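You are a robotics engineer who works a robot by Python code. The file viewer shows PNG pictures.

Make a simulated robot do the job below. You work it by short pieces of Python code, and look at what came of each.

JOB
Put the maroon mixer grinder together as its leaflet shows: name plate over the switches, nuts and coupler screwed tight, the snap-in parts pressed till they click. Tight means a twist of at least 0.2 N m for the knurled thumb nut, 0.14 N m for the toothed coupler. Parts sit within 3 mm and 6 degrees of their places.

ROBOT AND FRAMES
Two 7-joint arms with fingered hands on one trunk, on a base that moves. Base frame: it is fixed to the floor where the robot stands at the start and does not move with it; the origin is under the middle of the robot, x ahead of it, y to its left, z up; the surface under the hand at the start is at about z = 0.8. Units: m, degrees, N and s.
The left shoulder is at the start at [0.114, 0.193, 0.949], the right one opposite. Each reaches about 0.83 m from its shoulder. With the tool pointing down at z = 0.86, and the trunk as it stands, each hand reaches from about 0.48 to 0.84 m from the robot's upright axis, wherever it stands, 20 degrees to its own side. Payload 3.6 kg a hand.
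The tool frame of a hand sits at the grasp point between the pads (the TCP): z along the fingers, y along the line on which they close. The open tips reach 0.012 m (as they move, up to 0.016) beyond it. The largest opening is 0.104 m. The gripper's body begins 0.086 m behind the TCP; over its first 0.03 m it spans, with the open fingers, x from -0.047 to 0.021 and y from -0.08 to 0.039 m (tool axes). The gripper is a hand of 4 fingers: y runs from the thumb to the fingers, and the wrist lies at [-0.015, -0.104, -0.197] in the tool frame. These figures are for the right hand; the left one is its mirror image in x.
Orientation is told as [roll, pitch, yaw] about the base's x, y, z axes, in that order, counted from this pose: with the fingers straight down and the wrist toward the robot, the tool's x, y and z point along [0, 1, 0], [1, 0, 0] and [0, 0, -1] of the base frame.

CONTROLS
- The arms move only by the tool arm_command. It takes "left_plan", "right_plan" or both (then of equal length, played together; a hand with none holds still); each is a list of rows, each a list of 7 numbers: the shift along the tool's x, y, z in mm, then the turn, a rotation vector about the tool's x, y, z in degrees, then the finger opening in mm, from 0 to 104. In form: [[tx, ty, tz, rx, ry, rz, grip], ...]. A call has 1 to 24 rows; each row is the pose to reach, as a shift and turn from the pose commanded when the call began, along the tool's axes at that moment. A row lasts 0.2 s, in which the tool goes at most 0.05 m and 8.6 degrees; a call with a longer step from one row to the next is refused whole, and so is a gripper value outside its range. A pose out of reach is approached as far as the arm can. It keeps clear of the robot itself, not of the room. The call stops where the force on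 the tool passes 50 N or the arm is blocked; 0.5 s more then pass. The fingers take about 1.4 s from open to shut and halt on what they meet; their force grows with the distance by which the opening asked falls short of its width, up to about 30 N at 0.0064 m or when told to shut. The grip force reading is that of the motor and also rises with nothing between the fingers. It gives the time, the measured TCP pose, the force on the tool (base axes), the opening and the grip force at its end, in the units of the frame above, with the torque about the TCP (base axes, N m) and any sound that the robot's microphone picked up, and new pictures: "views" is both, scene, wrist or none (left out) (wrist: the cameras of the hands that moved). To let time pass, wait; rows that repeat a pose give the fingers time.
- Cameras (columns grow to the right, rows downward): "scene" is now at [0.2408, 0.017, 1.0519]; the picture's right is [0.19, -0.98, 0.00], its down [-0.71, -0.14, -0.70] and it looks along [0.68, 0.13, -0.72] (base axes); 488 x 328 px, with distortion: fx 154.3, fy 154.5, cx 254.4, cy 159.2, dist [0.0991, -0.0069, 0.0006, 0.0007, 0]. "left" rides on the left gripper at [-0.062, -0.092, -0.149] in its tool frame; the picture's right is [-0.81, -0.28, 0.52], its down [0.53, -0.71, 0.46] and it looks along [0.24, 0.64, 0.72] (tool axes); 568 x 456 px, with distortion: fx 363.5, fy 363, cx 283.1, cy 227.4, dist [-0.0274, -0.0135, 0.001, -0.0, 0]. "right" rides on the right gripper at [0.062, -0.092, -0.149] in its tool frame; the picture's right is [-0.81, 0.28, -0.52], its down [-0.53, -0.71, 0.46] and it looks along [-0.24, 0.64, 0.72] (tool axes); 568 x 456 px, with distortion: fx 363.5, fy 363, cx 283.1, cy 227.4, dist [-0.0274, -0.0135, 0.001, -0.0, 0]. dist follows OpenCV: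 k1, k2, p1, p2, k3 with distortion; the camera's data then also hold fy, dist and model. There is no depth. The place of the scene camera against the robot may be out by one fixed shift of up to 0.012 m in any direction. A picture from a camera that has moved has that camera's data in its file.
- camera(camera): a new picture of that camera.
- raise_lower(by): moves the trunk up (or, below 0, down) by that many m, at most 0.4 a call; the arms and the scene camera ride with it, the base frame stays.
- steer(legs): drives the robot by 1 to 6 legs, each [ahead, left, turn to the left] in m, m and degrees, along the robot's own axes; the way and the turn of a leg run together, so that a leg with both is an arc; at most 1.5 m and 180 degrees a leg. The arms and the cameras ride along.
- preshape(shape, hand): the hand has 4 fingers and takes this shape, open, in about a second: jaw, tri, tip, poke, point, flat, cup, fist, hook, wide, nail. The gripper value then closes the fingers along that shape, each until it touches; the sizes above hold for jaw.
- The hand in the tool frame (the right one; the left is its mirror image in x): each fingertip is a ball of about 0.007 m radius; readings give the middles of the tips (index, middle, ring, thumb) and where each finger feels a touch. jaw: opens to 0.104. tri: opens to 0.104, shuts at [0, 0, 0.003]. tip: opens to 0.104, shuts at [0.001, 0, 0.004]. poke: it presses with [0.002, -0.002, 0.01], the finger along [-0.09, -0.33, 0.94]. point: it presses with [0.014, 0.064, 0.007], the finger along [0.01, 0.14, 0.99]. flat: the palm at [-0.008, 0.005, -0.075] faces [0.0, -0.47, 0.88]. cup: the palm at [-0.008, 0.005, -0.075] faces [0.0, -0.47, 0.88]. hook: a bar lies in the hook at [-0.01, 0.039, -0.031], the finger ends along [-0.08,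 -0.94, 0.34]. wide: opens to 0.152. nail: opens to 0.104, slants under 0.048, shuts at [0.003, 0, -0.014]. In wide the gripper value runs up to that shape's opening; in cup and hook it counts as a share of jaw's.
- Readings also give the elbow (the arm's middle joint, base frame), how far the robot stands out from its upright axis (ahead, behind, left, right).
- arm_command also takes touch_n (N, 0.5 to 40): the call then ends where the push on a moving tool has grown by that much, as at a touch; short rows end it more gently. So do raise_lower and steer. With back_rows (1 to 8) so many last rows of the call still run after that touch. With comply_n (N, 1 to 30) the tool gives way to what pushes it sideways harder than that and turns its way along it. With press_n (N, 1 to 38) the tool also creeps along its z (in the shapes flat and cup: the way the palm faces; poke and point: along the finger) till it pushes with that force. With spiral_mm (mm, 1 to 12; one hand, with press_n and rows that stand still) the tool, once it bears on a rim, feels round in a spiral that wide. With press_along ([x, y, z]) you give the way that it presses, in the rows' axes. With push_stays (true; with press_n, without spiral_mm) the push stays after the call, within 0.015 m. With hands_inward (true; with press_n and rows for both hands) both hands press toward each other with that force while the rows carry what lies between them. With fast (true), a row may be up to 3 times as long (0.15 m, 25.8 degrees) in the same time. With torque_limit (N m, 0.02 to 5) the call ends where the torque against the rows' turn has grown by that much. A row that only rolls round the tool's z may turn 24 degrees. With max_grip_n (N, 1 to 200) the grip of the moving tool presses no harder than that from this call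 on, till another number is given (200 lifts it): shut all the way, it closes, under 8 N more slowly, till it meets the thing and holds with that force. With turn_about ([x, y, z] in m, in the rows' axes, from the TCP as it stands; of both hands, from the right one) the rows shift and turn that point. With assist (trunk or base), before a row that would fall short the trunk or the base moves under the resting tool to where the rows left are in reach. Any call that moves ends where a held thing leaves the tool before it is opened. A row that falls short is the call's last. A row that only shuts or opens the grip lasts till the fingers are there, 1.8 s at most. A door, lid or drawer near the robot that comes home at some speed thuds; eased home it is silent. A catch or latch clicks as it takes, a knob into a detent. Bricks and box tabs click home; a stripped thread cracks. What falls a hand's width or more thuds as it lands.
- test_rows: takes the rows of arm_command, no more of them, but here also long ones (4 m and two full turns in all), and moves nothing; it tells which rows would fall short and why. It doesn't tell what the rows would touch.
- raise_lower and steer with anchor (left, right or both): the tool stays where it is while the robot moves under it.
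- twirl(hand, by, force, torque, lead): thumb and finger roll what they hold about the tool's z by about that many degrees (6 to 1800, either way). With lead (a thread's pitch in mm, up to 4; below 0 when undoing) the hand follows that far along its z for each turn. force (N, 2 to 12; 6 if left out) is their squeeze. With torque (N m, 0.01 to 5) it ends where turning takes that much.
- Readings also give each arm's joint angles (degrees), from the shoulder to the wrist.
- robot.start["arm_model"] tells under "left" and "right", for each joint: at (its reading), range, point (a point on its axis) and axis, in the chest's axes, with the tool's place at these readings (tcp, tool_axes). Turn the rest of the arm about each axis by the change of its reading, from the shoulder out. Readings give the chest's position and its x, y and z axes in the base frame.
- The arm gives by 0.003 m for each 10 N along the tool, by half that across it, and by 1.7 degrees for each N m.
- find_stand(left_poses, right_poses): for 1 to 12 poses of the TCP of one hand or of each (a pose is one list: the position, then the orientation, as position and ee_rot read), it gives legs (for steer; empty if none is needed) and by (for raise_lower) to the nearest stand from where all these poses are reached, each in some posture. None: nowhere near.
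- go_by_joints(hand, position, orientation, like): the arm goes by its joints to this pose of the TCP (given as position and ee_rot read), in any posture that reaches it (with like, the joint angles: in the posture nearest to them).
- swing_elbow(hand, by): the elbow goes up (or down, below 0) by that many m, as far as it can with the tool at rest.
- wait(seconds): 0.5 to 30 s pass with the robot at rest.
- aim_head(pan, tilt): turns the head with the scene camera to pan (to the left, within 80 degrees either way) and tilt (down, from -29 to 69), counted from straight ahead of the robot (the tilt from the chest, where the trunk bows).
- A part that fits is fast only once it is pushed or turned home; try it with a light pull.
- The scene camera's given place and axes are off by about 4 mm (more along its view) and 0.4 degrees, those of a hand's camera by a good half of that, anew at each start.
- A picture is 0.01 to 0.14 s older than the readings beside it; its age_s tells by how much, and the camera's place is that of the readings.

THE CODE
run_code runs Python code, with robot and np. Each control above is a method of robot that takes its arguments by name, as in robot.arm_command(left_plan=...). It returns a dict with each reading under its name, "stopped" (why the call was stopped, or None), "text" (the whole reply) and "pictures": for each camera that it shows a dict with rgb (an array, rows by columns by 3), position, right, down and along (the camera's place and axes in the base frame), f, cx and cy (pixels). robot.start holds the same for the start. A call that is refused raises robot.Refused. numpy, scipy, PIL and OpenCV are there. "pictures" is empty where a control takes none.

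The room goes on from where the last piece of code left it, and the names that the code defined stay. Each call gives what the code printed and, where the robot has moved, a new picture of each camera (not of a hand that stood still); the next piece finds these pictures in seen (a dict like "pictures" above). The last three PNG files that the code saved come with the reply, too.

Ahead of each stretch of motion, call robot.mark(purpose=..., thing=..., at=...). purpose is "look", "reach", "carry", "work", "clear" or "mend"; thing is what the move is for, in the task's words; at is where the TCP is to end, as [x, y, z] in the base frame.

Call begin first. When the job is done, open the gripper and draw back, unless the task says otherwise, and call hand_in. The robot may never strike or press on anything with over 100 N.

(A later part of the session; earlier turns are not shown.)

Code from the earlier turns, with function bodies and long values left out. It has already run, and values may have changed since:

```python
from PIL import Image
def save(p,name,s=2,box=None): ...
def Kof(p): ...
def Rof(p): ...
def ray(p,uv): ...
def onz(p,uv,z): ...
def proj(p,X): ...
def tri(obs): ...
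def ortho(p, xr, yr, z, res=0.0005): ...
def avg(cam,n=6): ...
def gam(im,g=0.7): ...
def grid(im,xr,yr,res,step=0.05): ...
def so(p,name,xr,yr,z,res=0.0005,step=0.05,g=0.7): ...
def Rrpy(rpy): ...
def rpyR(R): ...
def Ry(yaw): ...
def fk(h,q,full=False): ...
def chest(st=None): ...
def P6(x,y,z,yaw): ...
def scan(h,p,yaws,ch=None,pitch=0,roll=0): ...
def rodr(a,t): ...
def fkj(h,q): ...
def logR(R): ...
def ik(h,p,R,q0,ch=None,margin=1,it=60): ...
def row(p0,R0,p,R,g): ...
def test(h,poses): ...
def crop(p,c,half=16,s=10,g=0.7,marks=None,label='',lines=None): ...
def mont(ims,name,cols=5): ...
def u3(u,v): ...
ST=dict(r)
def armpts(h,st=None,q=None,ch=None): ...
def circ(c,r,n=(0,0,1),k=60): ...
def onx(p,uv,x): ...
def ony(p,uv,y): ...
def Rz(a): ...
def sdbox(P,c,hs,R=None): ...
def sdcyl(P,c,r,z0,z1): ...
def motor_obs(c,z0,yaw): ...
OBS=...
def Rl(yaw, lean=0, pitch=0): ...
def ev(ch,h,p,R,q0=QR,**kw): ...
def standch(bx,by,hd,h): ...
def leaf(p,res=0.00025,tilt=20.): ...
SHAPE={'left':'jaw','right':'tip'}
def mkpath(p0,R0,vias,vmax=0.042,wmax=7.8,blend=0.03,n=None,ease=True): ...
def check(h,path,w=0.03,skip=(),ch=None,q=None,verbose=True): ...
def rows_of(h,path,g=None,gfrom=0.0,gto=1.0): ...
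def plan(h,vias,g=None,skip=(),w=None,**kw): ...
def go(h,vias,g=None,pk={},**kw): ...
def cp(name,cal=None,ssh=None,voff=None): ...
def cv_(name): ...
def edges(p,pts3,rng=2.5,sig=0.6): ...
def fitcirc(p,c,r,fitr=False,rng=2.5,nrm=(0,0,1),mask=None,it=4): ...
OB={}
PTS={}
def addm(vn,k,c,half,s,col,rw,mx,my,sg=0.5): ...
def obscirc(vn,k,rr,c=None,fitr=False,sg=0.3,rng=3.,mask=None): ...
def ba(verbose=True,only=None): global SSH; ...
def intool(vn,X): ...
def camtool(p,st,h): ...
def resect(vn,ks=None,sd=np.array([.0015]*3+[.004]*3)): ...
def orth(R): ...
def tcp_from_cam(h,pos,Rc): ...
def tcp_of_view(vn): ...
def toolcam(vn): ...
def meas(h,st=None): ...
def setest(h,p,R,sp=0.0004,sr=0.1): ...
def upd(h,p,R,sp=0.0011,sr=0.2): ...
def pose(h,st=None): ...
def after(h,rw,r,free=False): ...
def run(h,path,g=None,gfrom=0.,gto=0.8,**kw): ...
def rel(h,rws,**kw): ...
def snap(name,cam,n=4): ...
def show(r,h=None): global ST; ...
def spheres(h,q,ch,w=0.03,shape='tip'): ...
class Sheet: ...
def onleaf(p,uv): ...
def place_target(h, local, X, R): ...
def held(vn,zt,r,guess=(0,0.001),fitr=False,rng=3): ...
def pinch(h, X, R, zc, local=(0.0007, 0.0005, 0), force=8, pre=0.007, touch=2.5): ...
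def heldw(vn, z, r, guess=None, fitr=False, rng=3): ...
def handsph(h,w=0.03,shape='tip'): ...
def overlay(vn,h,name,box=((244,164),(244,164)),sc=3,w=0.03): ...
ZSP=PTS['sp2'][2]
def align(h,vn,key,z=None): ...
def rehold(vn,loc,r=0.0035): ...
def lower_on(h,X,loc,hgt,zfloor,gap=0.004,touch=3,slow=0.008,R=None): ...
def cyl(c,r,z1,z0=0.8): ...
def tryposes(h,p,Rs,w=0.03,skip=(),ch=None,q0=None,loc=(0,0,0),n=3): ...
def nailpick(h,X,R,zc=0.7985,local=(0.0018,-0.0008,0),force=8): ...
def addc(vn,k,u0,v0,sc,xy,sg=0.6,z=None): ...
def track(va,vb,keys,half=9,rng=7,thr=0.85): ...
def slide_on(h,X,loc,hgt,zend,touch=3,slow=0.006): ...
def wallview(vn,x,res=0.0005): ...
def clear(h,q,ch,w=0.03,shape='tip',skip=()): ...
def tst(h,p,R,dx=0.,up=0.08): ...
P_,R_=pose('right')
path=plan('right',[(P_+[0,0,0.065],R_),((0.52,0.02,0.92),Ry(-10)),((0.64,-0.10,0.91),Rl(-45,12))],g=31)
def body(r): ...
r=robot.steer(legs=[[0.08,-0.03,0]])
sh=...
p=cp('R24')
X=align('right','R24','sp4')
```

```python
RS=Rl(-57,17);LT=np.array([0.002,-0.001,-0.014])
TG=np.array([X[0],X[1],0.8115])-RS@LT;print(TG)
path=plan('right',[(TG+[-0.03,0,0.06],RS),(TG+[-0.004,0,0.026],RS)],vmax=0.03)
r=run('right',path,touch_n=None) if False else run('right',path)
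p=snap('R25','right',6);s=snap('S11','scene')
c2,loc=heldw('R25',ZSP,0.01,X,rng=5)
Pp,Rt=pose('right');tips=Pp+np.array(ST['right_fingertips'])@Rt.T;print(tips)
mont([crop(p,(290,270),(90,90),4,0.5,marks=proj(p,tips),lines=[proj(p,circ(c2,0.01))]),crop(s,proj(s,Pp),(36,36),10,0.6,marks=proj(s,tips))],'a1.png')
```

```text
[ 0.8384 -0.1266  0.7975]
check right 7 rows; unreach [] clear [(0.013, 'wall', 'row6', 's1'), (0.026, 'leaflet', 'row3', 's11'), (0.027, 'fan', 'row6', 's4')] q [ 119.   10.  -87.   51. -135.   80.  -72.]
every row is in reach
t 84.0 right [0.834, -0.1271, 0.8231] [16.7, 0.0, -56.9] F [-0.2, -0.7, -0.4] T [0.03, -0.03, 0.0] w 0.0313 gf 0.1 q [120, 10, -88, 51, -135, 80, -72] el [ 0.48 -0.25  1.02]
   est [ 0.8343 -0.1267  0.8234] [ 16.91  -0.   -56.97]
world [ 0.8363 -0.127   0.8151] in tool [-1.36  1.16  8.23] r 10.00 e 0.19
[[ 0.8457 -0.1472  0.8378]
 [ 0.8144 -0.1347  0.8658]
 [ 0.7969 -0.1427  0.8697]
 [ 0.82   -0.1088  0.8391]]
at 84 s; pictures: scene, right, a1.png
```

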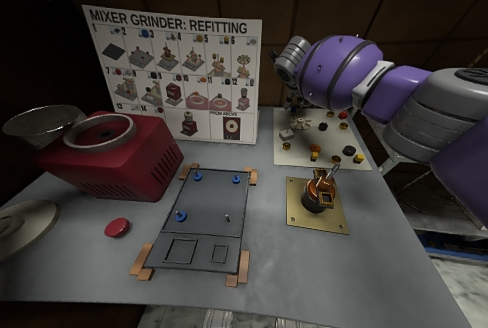

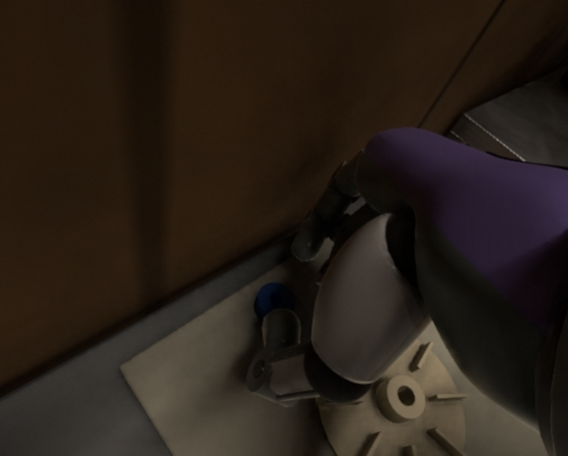

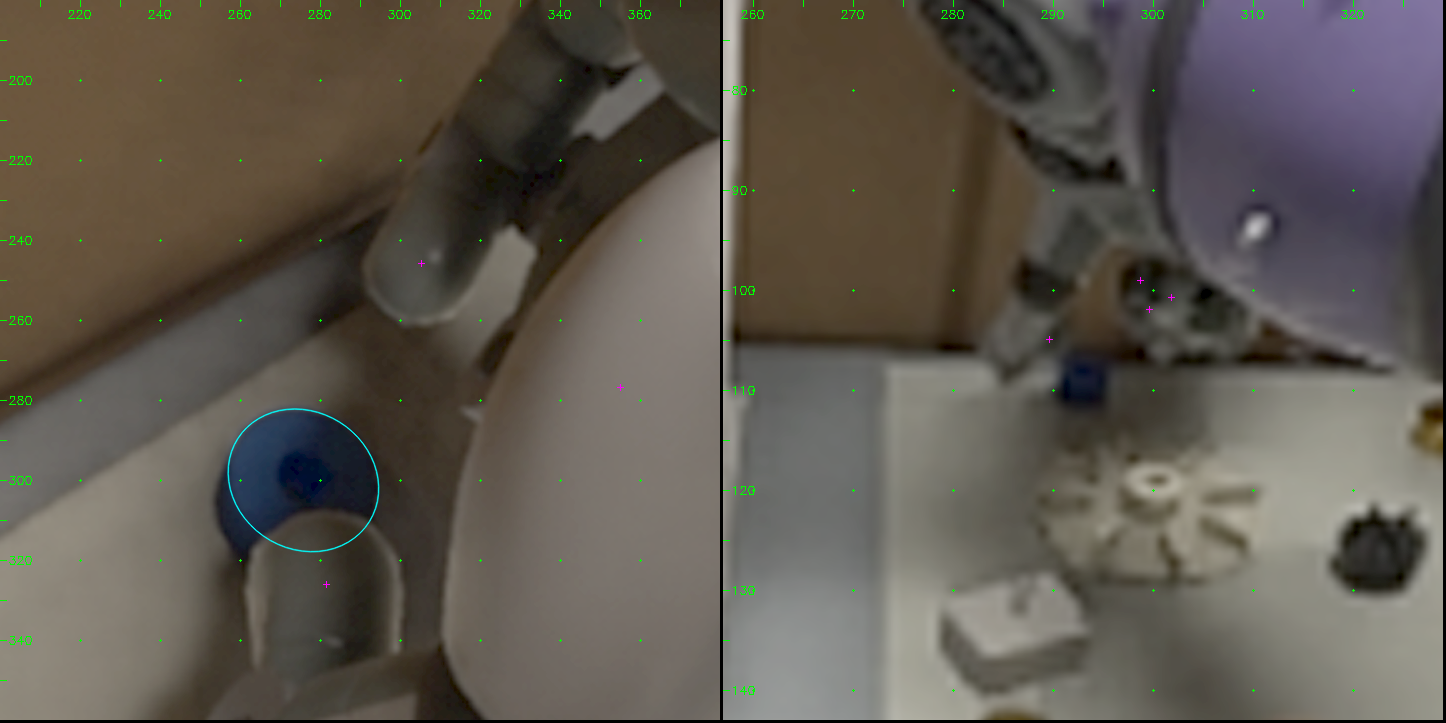

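```python
TG=np.array([c2[0],c2[1],0.8115])-RS@LT
P_,R_=pose('right')
path=[(TG+[-0.002,0,0.020],RS)]+[(TG+[0,0,z],RS) for z in(0.015,0.010,0.006,0.003,0.001,-0.001,-0.003)]
r=run('right',path,touch_n=2.5);print(pose('right')[0]-TG)
p=snap('R26','right',6)
c3,loc=heldw('R26',ZSP,0.01,c2,rng=4)
Image.fromarray(crop(p,proj(p,c3),(50,45),7,0.42,lines=[proj(p,circ(c3,0.01)),proj(p,circ(c3,0.0035))])).save('a1.png')
```

```text
STOP: stopped in row 8 (right hand): the force on the tool changed by as much as was asked; the commanded pose now lies on the row's line, as far along as the tool got
t 86.2 right [0.8366, -0.1269, 0.7994] [16.8, 0.1, -56.9] F [0.3, 0.3, 0.0] T [-0.01, 0.04, -0.02] w 0.0314 gf 0.0 q [117, 8, -88, 48, -136, 77, -71] el [ 0.48 -0.24  1.01]
  >> right_touch: [-, -, -, [-0.0025, -0.0259, -0.0065]]
   est [ 0.8377 -0.1267  0.7995] [ 16.96   0.02 -56.98]
[-0.001  -0.      0.0019]
world [ 0.8359 -0.1274  0.8151] in tool [  2.73  -0.31 -15.81] r 10.00 e 0.19
at 86 s; pictures: scene, right, a1.png
```

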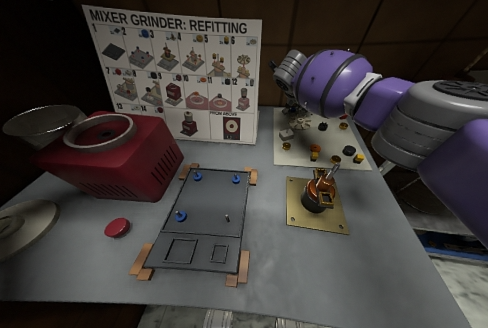

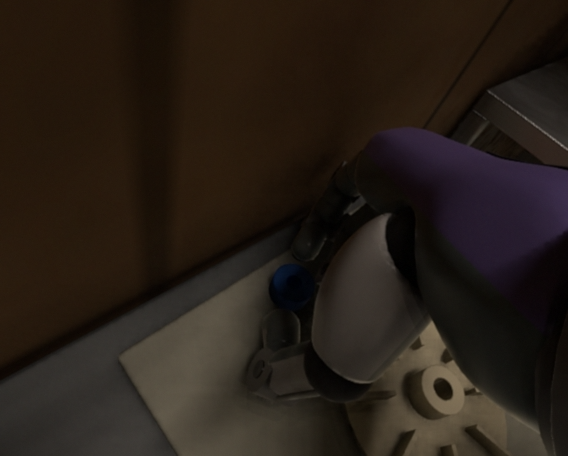

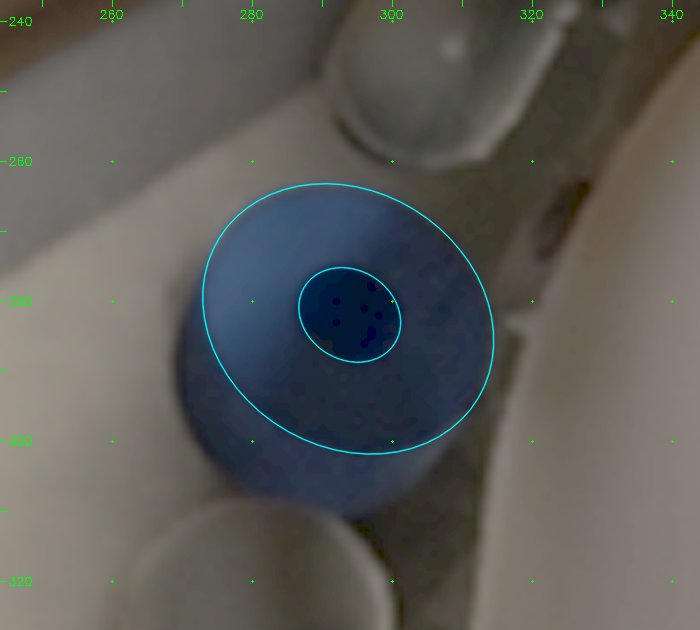

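```python
r=rel('right',[[0,0,0,0,0,0,0]],max_grip_n=8);print(r['right_fingertips'])
p=snap('R27','right',6)
c3,LOC=heldw('R27',ZSP,0.0035,c3)
Rg=pose('right')[1];UP=Rg.T@np.array([0,0,1.])
Image.fromarray(crop(p,proj(p,c3),(40,35),7,0.42,lines=[proj(p,circ(c3,0.01)),proj(p,circ(c3,0.0035)),proj(p,circ(c3-[0,0,.0097],0.01))])).save('a1.png')
P_,R_=pose('right')
for dy in(12,27,42):
    R1_=Rz(dy)@Rg;T=PTS['tNR']+[0,0,0.038]-R1_@LOC
    path=plan('right',[(P_+[-0.002,0,0.008],R_),(P_+[-0.03,0,0.075],R_),((0.62,-0.06,0.92),Rz(dy/2)@Rg),(T+[0.03,-0.01,0.03],R1_),(T,R1_)])
    print(robot.test_rows(right_plan=rows_of('right',path+[(T-[0,0,0.048],R1_)]))['text'].split('\n')[0])
```

```text
t 87.5 right [0.8365, -0.127, 0.799] [16.8, -0.1, -57.1] F [0.1, 0.0, 0.6] T [0.01, 0.0, -0.03] w 0.0148 gf 4.1 q [117, 8, -88, 48, -136, 77, -71] el [ 0.48 -0.24  1.01]
  >> right_touch: [[0.0008, 0.0068, -0.0103], -, -, [0.0018, -0.011, -0.0116]]
   est [ 0.8375 -0.1267  0.7991] [ 16.93  -0.   -57.  ]
[[0.0036, 0.0138, -0.0144], [-0.008, -0.0037, -0.0492], [-0.0256, -0.0066, -0.0579], [0.0028, -0.0163, -0.0146]]
world [ 0.8357 -0.1266  0.8151] in tool [  3.19  -0.96 -15.9 ] r 3.50 e 0.29
check right 15 rows; unreach [] clear [(0.02, 'wall', 'row0', 's1'), (0.022, 'fan', 'row0', 's4'), (0.024, 'leaflet', 'row2', 's11')] q [138.  -9. -95. 131. -97. 115.   8.]
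right hand would fall short: row 15 (row 15: the arm would meet the robot's body; short by 0.006 m and 0.0 degrees; the last pose is in reach with the trunk moved by 0.05 m; with assist the robot looks for a place from which the rows are in reach)
right hand would fall short: row 15 (row 15: the arm would meet the robot's body; short by 0.006 m and 0.0 degrees; another posture of the arm reaches the last pose; with assist the robot looks for a place from which the rows are in reach)
check right 15 rows; unreach [] clear [(0.02, 'wall', 'row0', 's1'), (0.022, 'fan', 'row0', 's4'), (0.025, 'leaflet', 'row2', 's11')] q [ 134.   -4.  -94.  138. -108.  115.   -6.]
right hand would fall short: row 15 (row 15: the arm would meet the robot's body; short by 0.013 m and 0.0 degrees; the last pose is in reach with the trunk moved by 0.05 m; with assist the robot looks for a place from which the rows are in reach)
right hand would fall short: row 15 (row 15: the arm would meet the robot's body; short by 0.013 m and 0.0 degrees; another posture of the arm reaches the last pose; with assist the robot looks for a place from which the rows are in reach)
check right 15 rows; unreach [] clear [(0.02, 'wall', 'row0', 's1'), (0.022, 'fan', 'row0', 's4'), (0.026, 'leaflet', 'row1', 's11')] q [ 127.    3.  -91.  143. -120.  115.  -25.]
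right hand would fall short: row 14, 15 (row 14: the arm would meet the robot's body; short by 0.027 m and 1.0 degrees; another posture of the arm reaches the last pose; with assist the robot looks for a place from which the rows are in reach)
right hand would fall short: row 14, 15 (row 14: the arm would meet the robot's body; short by 0.027 m and 1.0 degrees; another posture of the arm reaches the last pose; with assist the robot looks for a place from which the rows are in reach)
at 88 s; pictures: scene, right, a1.png
```

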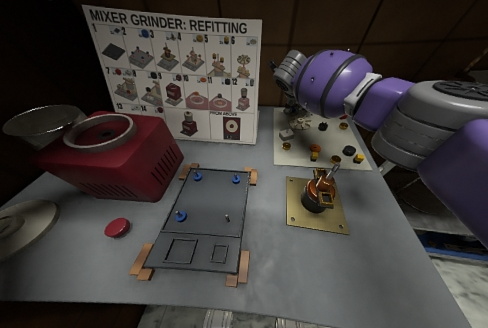

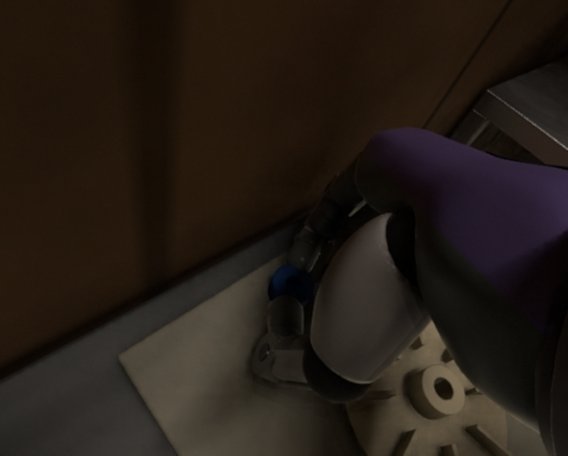

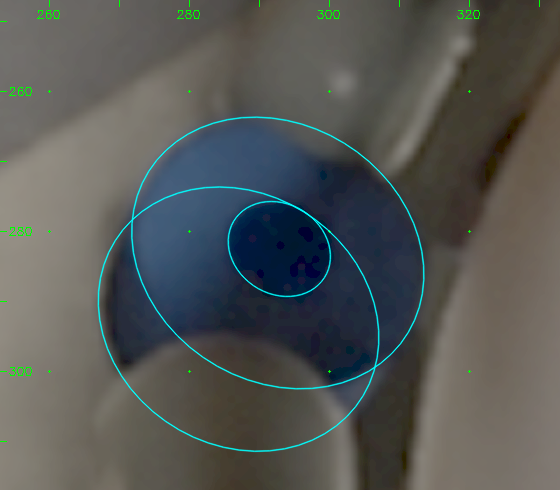

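```python
mc=np.array([0.464,-0.1485])
ims=[]
for vn,hf,sc in(('R1',(85,85),5),('S10',(42,42),10),('S3',(53,53),8),('S2',(53,53),8)):
    p=cv_(vn);ims.append(crop(p,proj(p,(mc[0],mc[1],0.86)),hf,sc,0.6,label=vn))
mont(ims[:2],'a1.png',2);mont(ims[2:],'a2.png',2)
```

```text
at 88 s; pictures: a1.png, a2.png
```

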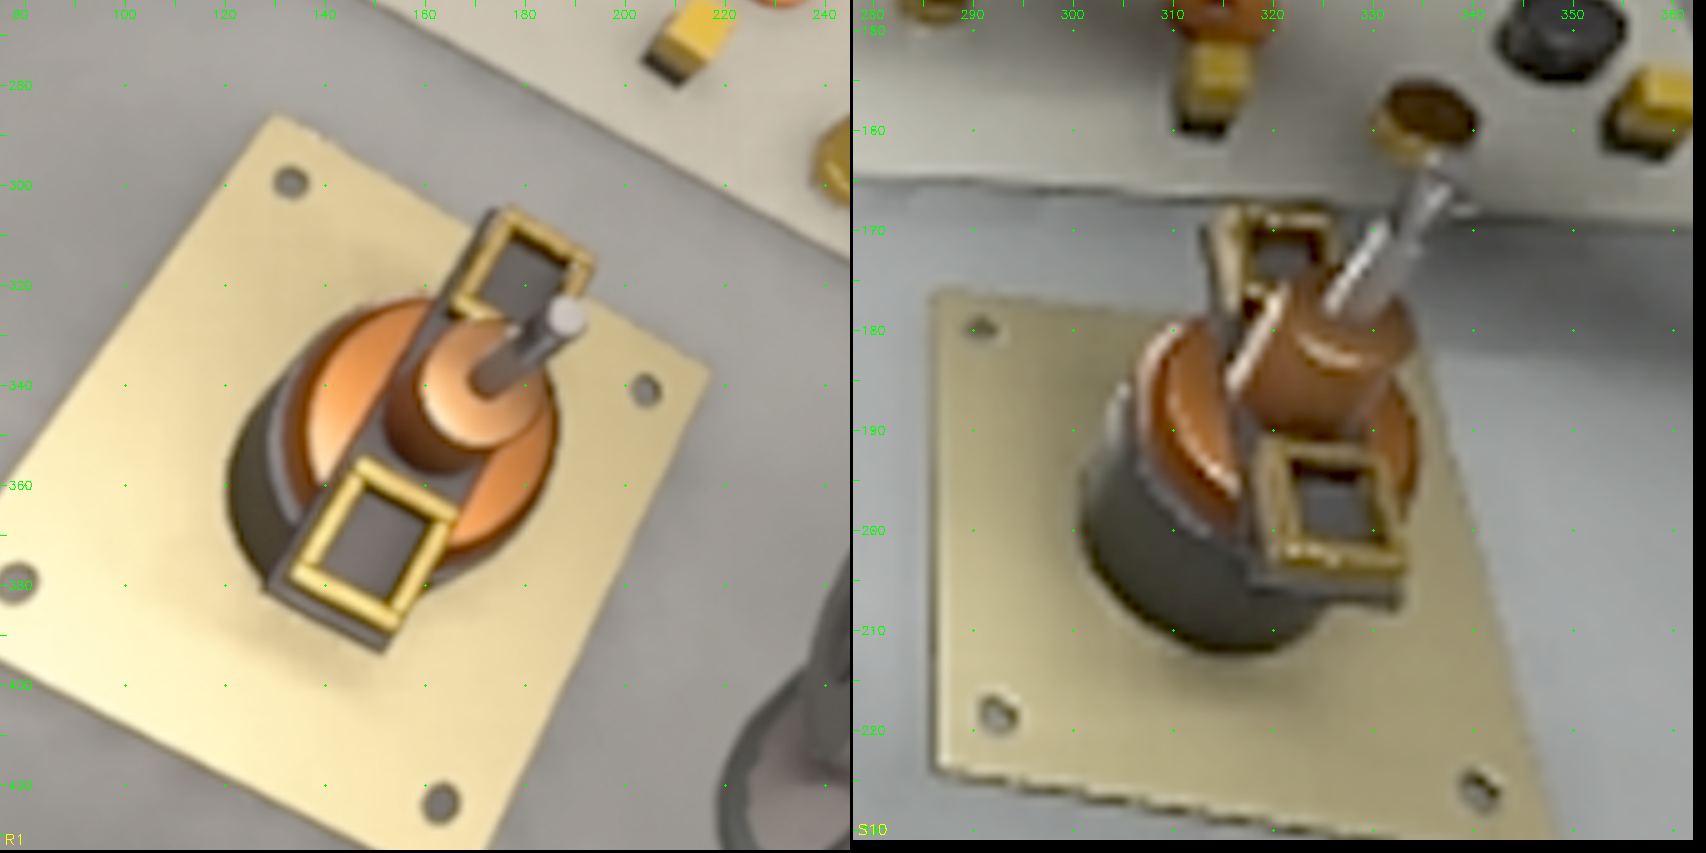

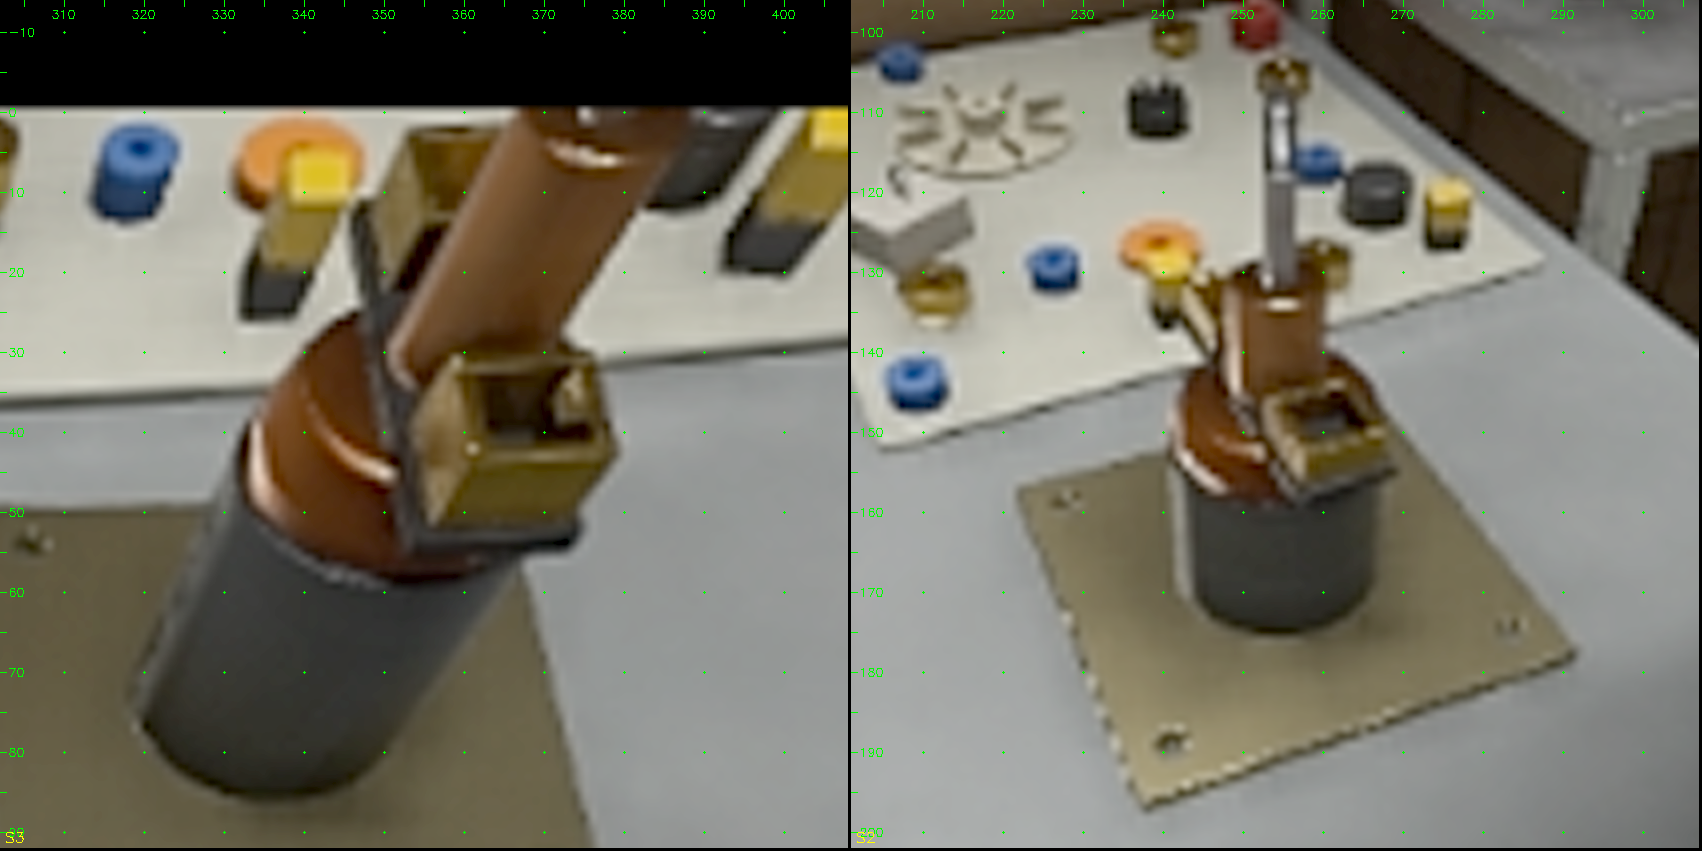

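```python
p=cv_('R1');ZPL=0.8042
H=np.array([fitcirc(p,onz(p,u,ZPL),0.004,True)[0] for u in((133.2,299.6),(204.4,341),(163,424),(78.4,379.4))]);print(H,[fitcirc(p,c,0.004,True)[1] for c in H])
MC=H.mean(0);e=(H[0]-H[3]+H[1]-H[2]);MY=np.degrees(np.arctan2(e[1],e[0]));print(MC,MY,np.linalg.norm(H-np.roll(H,1,0),axis=1))
def zon(vn,uv,xy):
    p=cv_(vn);zs=np.arange(0.8,1.2,0.0002);u=proj(p,np.c_[np.full_like(zs,xy[0]),np.full_like(zs,xy[1]),zs]);d=np.linalg.norm(u-uv,axis=1);return round(zs[d.argmin()],4),round(d.min(),1)
print('shaft top',zon('R1',(188.4,326.4),MC),zon('S10',(337.3,165.3),MC),zon('S2',(254.7,107),MC))
print('comm top',zon('R1',(172,339.6),MC),zon('S10',(327.2,178),MC),zon('S2',(254.6,131),MC))
print('holder corner',tri([(cv_('R1'),(133,378)),(cv_('S3'),(361,42)),(cv_('S10'),(320.5,202.5))]))
print('holder corner2',tri([(cv_('R1'),(154.4,389)),(cv_('S3'),(379,41.5)),(cv_('S10'),(333.3,203))]))
def sq(c,hx,hy,yaw,z):
    return np.array([c[0],c[1],z])+np.array([[hx,hy,0],[hx,-hy,0],[-hx,-hy,0],[-hx,hy,0],[hx,hy,0]])@Rz(yaw).T
def dens(L,n=8): return np.concatenate([np.linspace(L[i],L[i+1],n) for i in range(len(L)-1)])
MP=dict(hp=0.0617,hh=0.049,rb=0.0285,zb=0.050,rw=0.026,zw=0.062,bx=0.042,by=0.012,zbar=0.065,hc=0.029,ho=0.0113,hi=0.0080,zh=0.076,rc=0.0118,zc=0.097,rs=0.0038,zs=0.143)
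def motorlines(c,yaw,z0,m=MP):
    L=[dens(sq(c,m['hp'],m['hp'],yaw,z0))]+[circ(x,0.004) for x in sq(c,m['hh'],m['hh'],yaw,z0)[:4]]
    L+=[circ((c[0],c[1],z0+z),r) for r,z in((m['rb'],0),(m['rb'],m['zb']),(m['rw'],m['zw']),(m['rc'],m['zc']),(m['rs'],m['zs']))]
    L+=[dens(sq(c,m['bx'],m['by'],yaw,z0+m['zbar']))]
    for s in(-1,1):
        cc=np.array(c[:2])+s*m['hc']*Rz(yaw)[:2,0];L+=[dens(sq(cc,m['ho'],m['ho'],yaw,z0+m['zh'])),dens(sq(cc,m['hi'],m['hi'],yaw,z0+m['zh']))]
    return L
ims=[]
for vn,hf,sc in(('R1',(85,85),5),('S3',(53,53),8)):
    p=cv_(vn);ims.append(crop(p,proj(p,(MC[0],MC[1],0.85)),hf,sc,0.6,label=vn,lines=[proj(p,l) for l in motorlines(MC,MY,ZPL)]))
mont(ims,'a1.png',2)
```

```text
[[ 0.5148 -0.1017  0.8042]
 [ 0.511  -0.1998  0.8042]
 [ 0.4129 -0.1962  0.8042]
 [ 0.4167 -0.0981  0.8042]] [np.float64(0.00390810824300482), np.float64(0.003997650462429114), np.float64(0.003949287773689061), np.float64(0.004030939043756855)]
[ 0.4639 -0.1489  0.8042] -2.110936494962343 [0.0982 0.0982 0.0982 0.0982]
shaft top (np.float64(0.9456), np.float64(0.3)) (np.float64(0.943), np.float64(0.6)) (np.float64(0.9488), np.float64(0.3))
comm top (np.float64(0.8986), np.float64(0.1)) (np.float64(0.9018), np.float64(0.5)) (np.float64(0.903), np.float64(0.4))
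holder corner (array([ 0.4243, -0.1357,  0.8814]), [array([-1.0319, -0.2425]), array([0.2219, 0.6494]), array([ 0.2759, -0.4592])])
holder corner2 (array([ 0.4247, -0.1574,  0.8811]), [array([-0.1803, -1.0459]), array([0.6884, 0.021 ]), array([-0.0044,  0.232 ])])
at 88 s; pictures: a1.png
```

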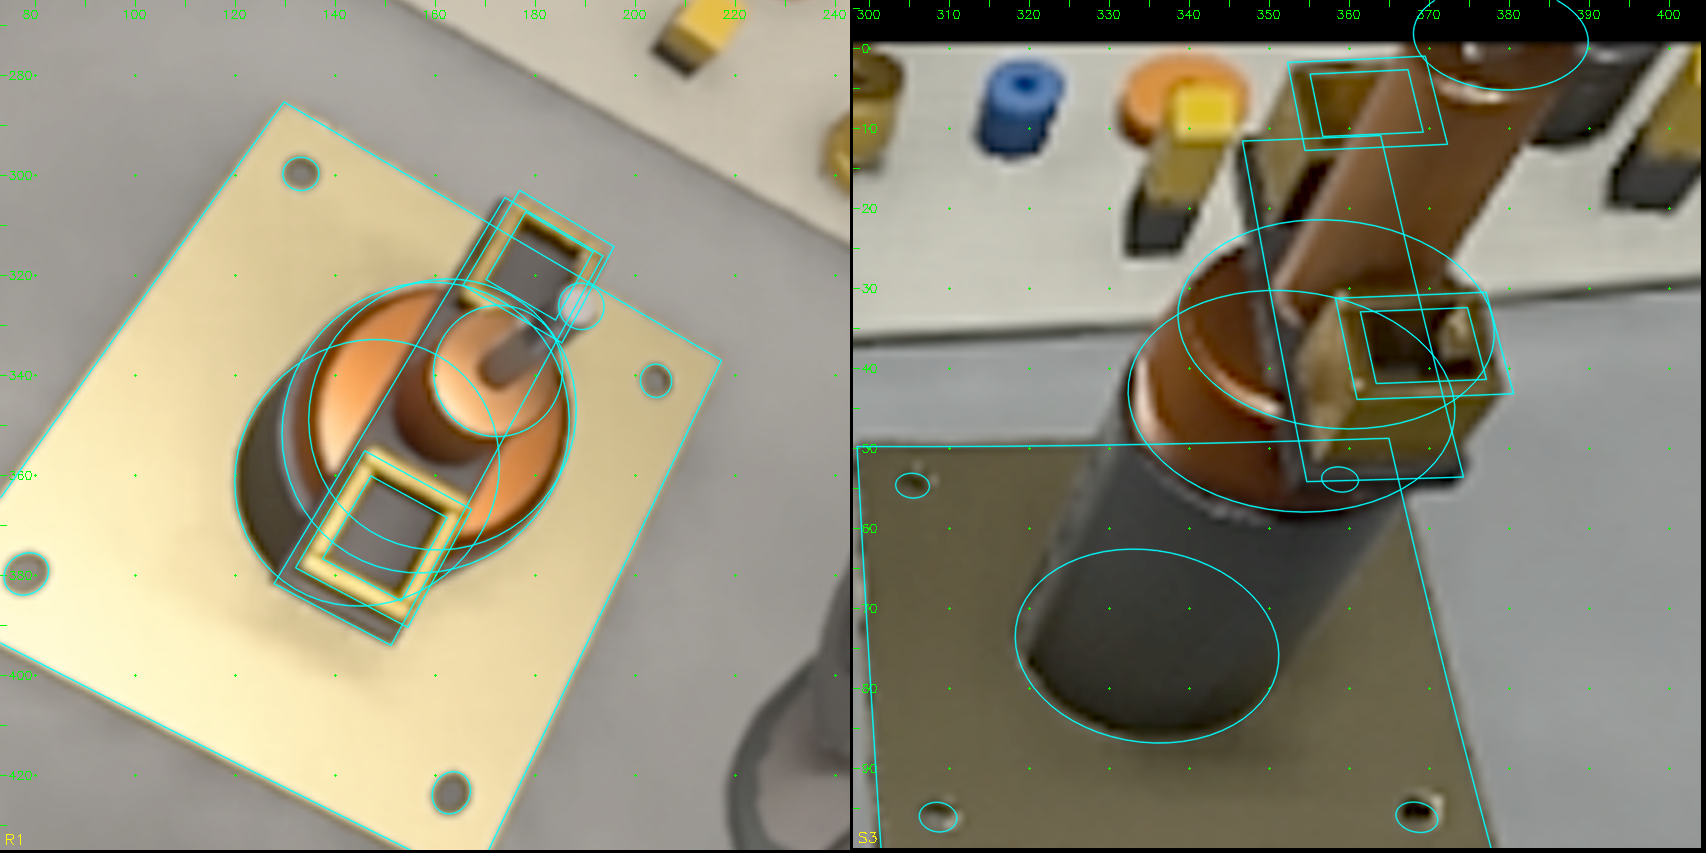

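```python
MP.update(hc=0.028,zh=0.075,zc=0.095,zs=0.141,bx=0.041)
def motor_obs(c,z0,yaw):
    c=np.array(c[:2]).copy()
    return lambda P:np.minimum.reduce([sdcyl(P,c,.0285,z0,z0+.052),sdcyl(P,c,.026,z0,z0+.062),sdcyl(P,c,.012,z0,z0+.095),sdcyl(P,c,.004,z0,z0+.142),sdbox(P,(c[0],c[1],z0+.0685),(.041,.012,.0075),Rz(yaw))])
OBS['motor']=motor_obs(MC,ZPL,MY)
BC=np.mean([PTS[k] for k in('tFR','tFL','tNL','tNR')],0);print(BC)
old=OBS['motor'];OBS['motor']=motor_obs(BC,0.826,90);sv=dict(SHAPE);SHAPE.update(left='tip',right='tip')
for st_ in[(0,-0.03,0,0.1),(0,-0.03,0,0.2),(-0.04,-0.03,0,0.1)]:
    ch=standch(*st_);print(st_)
    for h,k,ys in(('right','tNR',(-70,-45,-25)),('right','tFR',(10,25,45,65)),('left','tNL',(25,45,70)),('left','tFL',(-65,-45,-25,-10))):
        print(h,k);tryposes(h,np.r_[PTS[k][:2],0.839],ys,w=0.032,ch=ch,q0=[120,20,-85,115,-125,95,-95] if h=='right' else [120,20,-80,115,125,-95,30],n=2,skip=('table',))
OBS['motor']=old;SHAPE.update(sv)
```

```text
[0.4463 0.0885 0.8435]
(0, -0.03, 0, 0.1)
right tNR
-70 err 0 0 [(0.023, 'motor', 6), (0.065, 'housing', 11)] [ 134.   -9. -100.   98.  -86.  115.   -5.]
-45 err 0 0 [(0.013, 'motor', 2), (0.079, 'housing', 11)] [ 132.   -4.  -98.  110. -100.  114.  -24.]
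-25 err 0 0 [(0.005, 'motor', 2), (0.11, 'housing', 11)] [ 127.    1.  -94.  119. -114.  115.  -42.]
right tFR
10 err 0 0 [(-0.004, 'motor', 6), (0.119, 'leaflet', 0)] [ 119.   16.  -87.  113. -132.   91.  -95.]
25 err 0 0 [(0.006, 'motor', 6), (0.12, 'leaflet', 13)] [ 119.   21.  -86.  114. -129.   80. -110.]
45 err 0 0 [(0.018, 'motor', 6), (0.117, 'leaflet', 13)] [ 118.   25.  -85.  112. -121.   67. -134.]
65 err 0 0 [(0.025, 'motor', 1), (0.118, 'leaflet', 13)] [ 118.   27.  -84.  106. -105.   59. -164.]
left tNL
25 err 15 4 [(-0.002, 'motor', 2), (0.027, 'housing', 3)] [ 134.   50. -101.  144.   61. -102.  118.]
45 err 2 1 [(0.012, 'motor', 2), (0.037, 'housing', 13)] [ 134.   44. -103.  144.   67. -111.  142.]
70 err 0 0 [(0.023, 'motor', 6), (0.04, 'housing', 1)] [ 138.   37. -106.  136.   83. -113.  167.]
left tFL
-65 err 0 0 [(0.011, 'housing', 9), (0.024, 'motor', 1)] [104.  63. -67. 113.  95. -62. -20.]
-45 err 0 0 [(0.015, 'housing', 8), (0.019, 'motor', 6)] [108.  66. -73. 121.  79. -58.  10.]
-25 err 0 0 [(0.006, 'motor', 6), (0.024, 'housing', 8)] [113.  66. -79. 128.  62. -64.  42.]
-10 err 0 0 [(-0.004, 'motor', 6), (0.03, 'housing', 7)] [117.  63. -84. 131.  54. -73.  63.]
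(0, -0.03, 0, 0.2)
right tNR
-70 err 0 0 [(0.023, 'motor', 6), (0.065, 'housing', 11)] [ 111.   -8. -103.   90. -106.  115.  -11.]
-45 err 0 0 [(0.013, 'motor', 2), (0.079, 'housing', 11)] [ 108.   -3. -102.  102. -122.  114.  -30.]
-25 err 0 0 [(0.005, 'motor', 2), (0.11, 'housing', 11)] [ 102.    3.  -98.  111. -138.  114.  -51.]
right tFR
10 err 0 0 [(-0.004, 'motor', 6), (0.119, 'leaflet', 0)] [ 106.   16.  -96.  104. -142.   79.  -94.]
25 err 0 0 [(0.006, 'motor', 6), (0.12, 'leaflet', 13)] [ 106.   20.  -96.  105. -140.   68. -109.]
45 err 0 0 [(0.018, 'motor', 6), (0.117, 'leaflet', 13)] [ 107.   24.  -96.  103. -130.   54. -134.]
65 err 0 0 [(0.025, 'motor', 1), (0.118, 'leaflet', 13)] [ 109.   24.  -96.   96. -109.   44. -168.]
left tNL
25 err 0 0 [(0.005, 'motor', 2), (0.029, 'housing', 3)] [ 108.   51. -107.  140.   33.  -97.  118.]
45 err 0 0 [(0.013, 'motor', 2), (0.038, 'housing', 13)] [ 113.   43. -110.  135.   45. -106.  140.]
70 err 0 0 [(0.023, 'motor', 6), (0.04, 'housing', 1)] [ 118.   35. -112.  126.   64. -108.  164.]
left tFL
-65 err 0 0 [(0.011, 'housing', 9), (0.024, 'motor', 1)] [ 92.  59. -75. 103.  91. -51. -28.]
-45 err 0 0 [(0.015, 'housing', 8), (0.019, 'motor', 6)] [ 95.  61. -81. 112.  70. -45.   7.]
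-25 err 0 0 [(0.006, 'motor', 6), (0.024, 'housing', 8)] [ 98.  61. -87. 118.  49. -52.  44.]
-10 err 0 0 [(-0.004, 'motor', 6), (0.03, 'housing', 7)] [101.  58. -91. 121.  39. -62.  66.]
(-0.04, -0.03, 0, 0.1)
right tNR
-70 err 0 0 [(0.023, 'motor', 6), (0.065, 'housing', 11)] [ 133.   -8. -100.   91.  -90.  115.  -14.]
-45 err 0 0 [(0.013, 'motor', 2), (0.079, 'housing', 11)] [ 130.   -2.  -97.  104. -106.  114.  -32.]
-25 err 0 0 [(0.005, 'motor', 2), (0.11, 'housing', 11)] [ 123.    3.  -91.  113. -121.  115.  -52.]
right tFR
10 err 0 0 [(-0.004, 'motor', 6), (0.119, 'leaflet', 0)] [ 119.   16.  -86.  105. -131.   86. -101.]
25 err 0 0 [(0.006, 'motor', 6), (0.12, 'leaflet', 13)] [ 119.   20.  -85.  105. -128.   76. -117.]
45 err 0 0 [(0.018, 'motor', 6), (0.117, 'leaflet', 13)] [ 119.   24.  -84.  103. -117.   64. -142.]
65 err 0 0 [(0.025, 'motor', 1), (0.118, 'leaflet', 13)] [ 120.   24.  -85.   96. -100.   56. -172.]
left tNL
25 err 0 0 [(0.005, 'motor', 2), (0.029, 'housing', 3)] [ 128.   53.  -96.  142.   54. -101.  112.]
45 err 0 0 [(0.013, 'motor', 2), (0.038, 'housing', 13)] [ 133.   44. -101.  137.   64. -109.  135.]
70 err 0 0 [(0.023, 'motor', 6), (0.04, 'housing', 1)] [ 137.   36. -106.  128.   79. -112.  158.]
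left tFL
-65 err 0 0 [(0.011, 'housing', 9), (0.024, 'motor', 1)] [105.  57. -66. 103.  96. -65. -24.]
-45 err 0 0 [(0.015, 'housing', 8), (0.019, 'motor', 6)] [109.  61. -72. 112.  81. -59.   5.]
-25 err 0 0 [(0.006, 'motor', 6), (0.024, 'housing', 8)] [113.  61. -78. 119.  64. -63.  37.]
-10 err 0 0 [(-0.004, 'motor', 6), (0.03, 'housing', 7)] [117.  59. -83. 122.  56. -71.  58.]
at 88 s; pictures: none, as the robot has not moved
```

```python
robot.mark(purpose='carry',thing='blue spacer',at=[0.398,0.039,0.82])
P_,R_=pose('right')
path=plan('right',[(P_+[-0.002,0,0.008],R_),(P_+[-0.03,0,0.075],R_),((0.62,-0.03,0.915),Rz(20)@Rg)])
r=run('right',path)
r=robot.steer(legs=[[-0.08,0,0]]);body(r)
r=robot.raise_lower(by=0.1,anchor='both');body(r)
P_,R_=pose('right')
for dy in(30,42,57):
    R1_=Rz(dy)@Rg;T=PTS['tNR']+[0,0,0.038]-R1_@LOC
    path=plan('right',[(T+[0.03,-0.01,0.025],R1_),(T,R1_)])
    print(robot.test_rows(right_plan=rows_of('right',path+[(T-[0,0,0.048],R1_)]))['text'].split('\n')[0])
```

```text
check right 9 rows; unreach [] clear [(0.019, 'wall', 'row0', 's1'), (0.021, 'fan', 'row0', 's4'), (0.023, 'leaflet', 'row2', 's11')] q [ 126.   22.  -82.  113. -126.  107.  -55.]
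every row is in reach
t 89.8 right [0.6199, -0.0334, 0.9165] [17.1, -0.2, -37.2] F [0.4, 0.4, 0.8] T [0.02, 0.0, 0.0] w 0.0152 gf 3.4 q [131, 23, -88, 113, -122, 102, -51] el [ 0.47 -0.31  1.09]
  >> right_touch: [[0.0035, 0.0076, -0.0122], -, -, [0.0022, -0.0109, -0.0147]]
   est [ 0.6199 -0.0318  0.9158] [ 17.02  -0.11 -37.11]
t 91.2 left [0.485, 0.1981, 1.1263] [-0.1, -0.1, 0.1] F [0.3, 0.6, 0.5] T [0.01, -0.01, 0.02] w 0.1037 gf 0.0 q [135, 51, -47, 109, 80, -115, 49] el [0.3  0.39 1.11]
t 91.2 right [0.5403, -0.0327, 0.9159] [17.1, -0.1, -37.2] F [0.4, -0.6, -0.1] T [-0.03, -0.03, 0.05] w 0.0137 gf 3.5 q [131, 23, -88, 113, -122, 102, -51] el [ 0.39 -0.31  1.09]
  >> right_touch: [[0.0034, 0.0075, -0.013], -, -, [0.0028, -0.0103, -0.0153]]
[0.005, -0.0309, 0.2] [0.0749, -0.0298, 1.0669] [0.583, 0.287, 0.501, 0.34] [-0.284, 0.253]
t 93.4 left [0.4869, 0.1977, 1.124] [-0.1, 0.0, 0.1] F [-0.1, 0.0, 0.7] T [-0.03, 0.0, 0.02] w 0.1037 gf 0.1 q [117, 59, -52, 119, 75, -102, 52] el [0.26 0.42 1.16]
t 93.4 right [0.5427, -0.0327, 0.9144] [16.9, -0.1, -37.3] F [-0.2, -0.5, -0.8] T [0.02, -0.03, 0.01] w 0.0137 gf 3.4 q [118, 22, -98, 109, -133, 93, -47] el [ 0.38 -0.31  1.14]
  >> right_touch: [[0.0029, 0.0082, -0.0124], -, -, [0.0029, -0.01, -0.0152]]
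[0.0046, -0.0309, 0.2] [0.0581, -0.0301, 1.1598] [0.584, 0.263, 0.524, 0.34] [-0.384, 0.153]
check right 6 rows; unreach [] clear [(0.071, 'motor', 'row0', 's3'), (0.083, 'table', 'row5', 's13'), (0.137, 'nA', 'row0', 's0')] q [ 111.    8. -104.  125. -139.  105.  -31.]
every row is in reach
every row is in reach
check right 6 rows; unreach [] clear [(0.072, 'motor', 'row0', 's3'), (0.083, 'table', 'row5', 's13'), (0.137, 'nA', 'row0', 's0')] q [ 113.   13. -106.  128. -143.   96.  -41.]
every row is in reach
every row is in reach
check right 8 rows; unreach [] clear [(0.072, 'motor', 'row1', 's3'), (0.083, 'table', 'row7', 's13'), (0.133, 'nA', 'row0', 's0')] q [ 114.   20. -107.  130. -147.   83.  -55.]
every row is in reach
every row is in reach
at 93 s; pictures: scene, right, left
```

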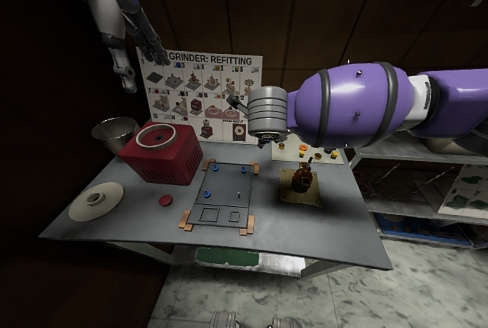

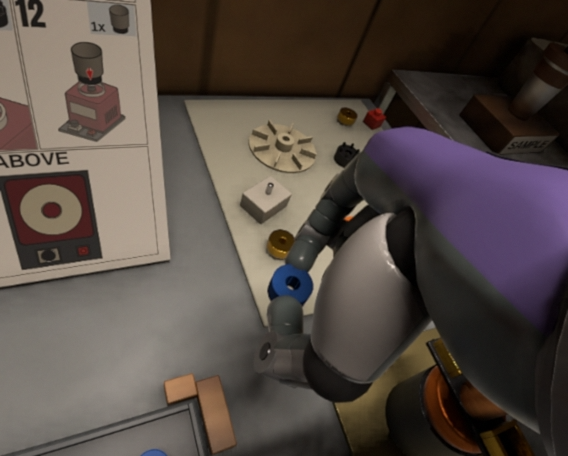

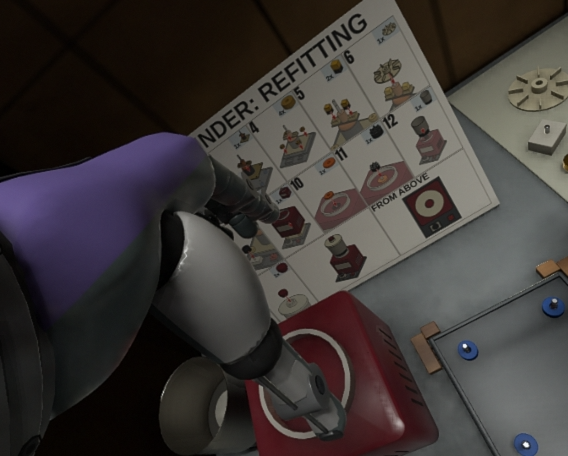

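```python
R1_=Rz(42)@Rg;T=PTS['tNR']+[0,0,0.038]-R1_@LOC
r=go('right',[(T+[0.03,-0.01,0.025],R1_),(T,R1_)])
p=snap('R28','right',6)
pt=toolcam('R28')
a,_,e=fitcirc(pt,LOC,0.0035,False,nrm=UP);b,_,e2=fitcirc(pt,LOC,0.0099,False,nrm=UP);print(LOC*1000,a*1000,e,b*1000,e2)
Image.fromarray(crop(p,(275,295),(50,40),10,0.5,marks=proj(p,np.array([PTS['tNR'],PTS['bNR']])),lines=[proj(pt,circ(a,0.0035,UP)),proj(pt,circ(a,0.0099,UP)),proj(pt,circ(a-UP*0.0097,0.0099,UP))])).save('a2.png')
sh=Sheet([('R28',k,PTS[k]) for k in('tNR','tNL','tFL','tFR','kA','kB','kD','kE','kF','kG','rNL','p1FL','p1NL','lfC','lfR','lfBL')],half=12,sc=8,cols=8,g=0.5)
```

```text
t 95.5 right [0.3974, 0.0411, 0.8675] [17.2, 0.0, -14.9] F [-0.5, 0.0, 0.1] T [0.03, 0.04, -0.01] w 0.0137 gf 3.6 q [112, 13, -106, 128, -144, 96, -41] el [ 0.38 -0.27  1.1 ]
  >> right_touch: [[0.0029, 0.008, -0.0132], -, -, [0.0014, -0.0103, -0.0155]]
   est [0.398  0.0409 0.8666] [ 17.09  -0.   -14.94]
[  3.1867  -0.956  -15.8954] [  3.3682  -1.1382 -15.8402] 0.2733882048495315 [  3.4979  -1.0645 -15.8007] 0.31049318948211163
at 96 s; pictures: scene, right, a2.png, a1.png
```

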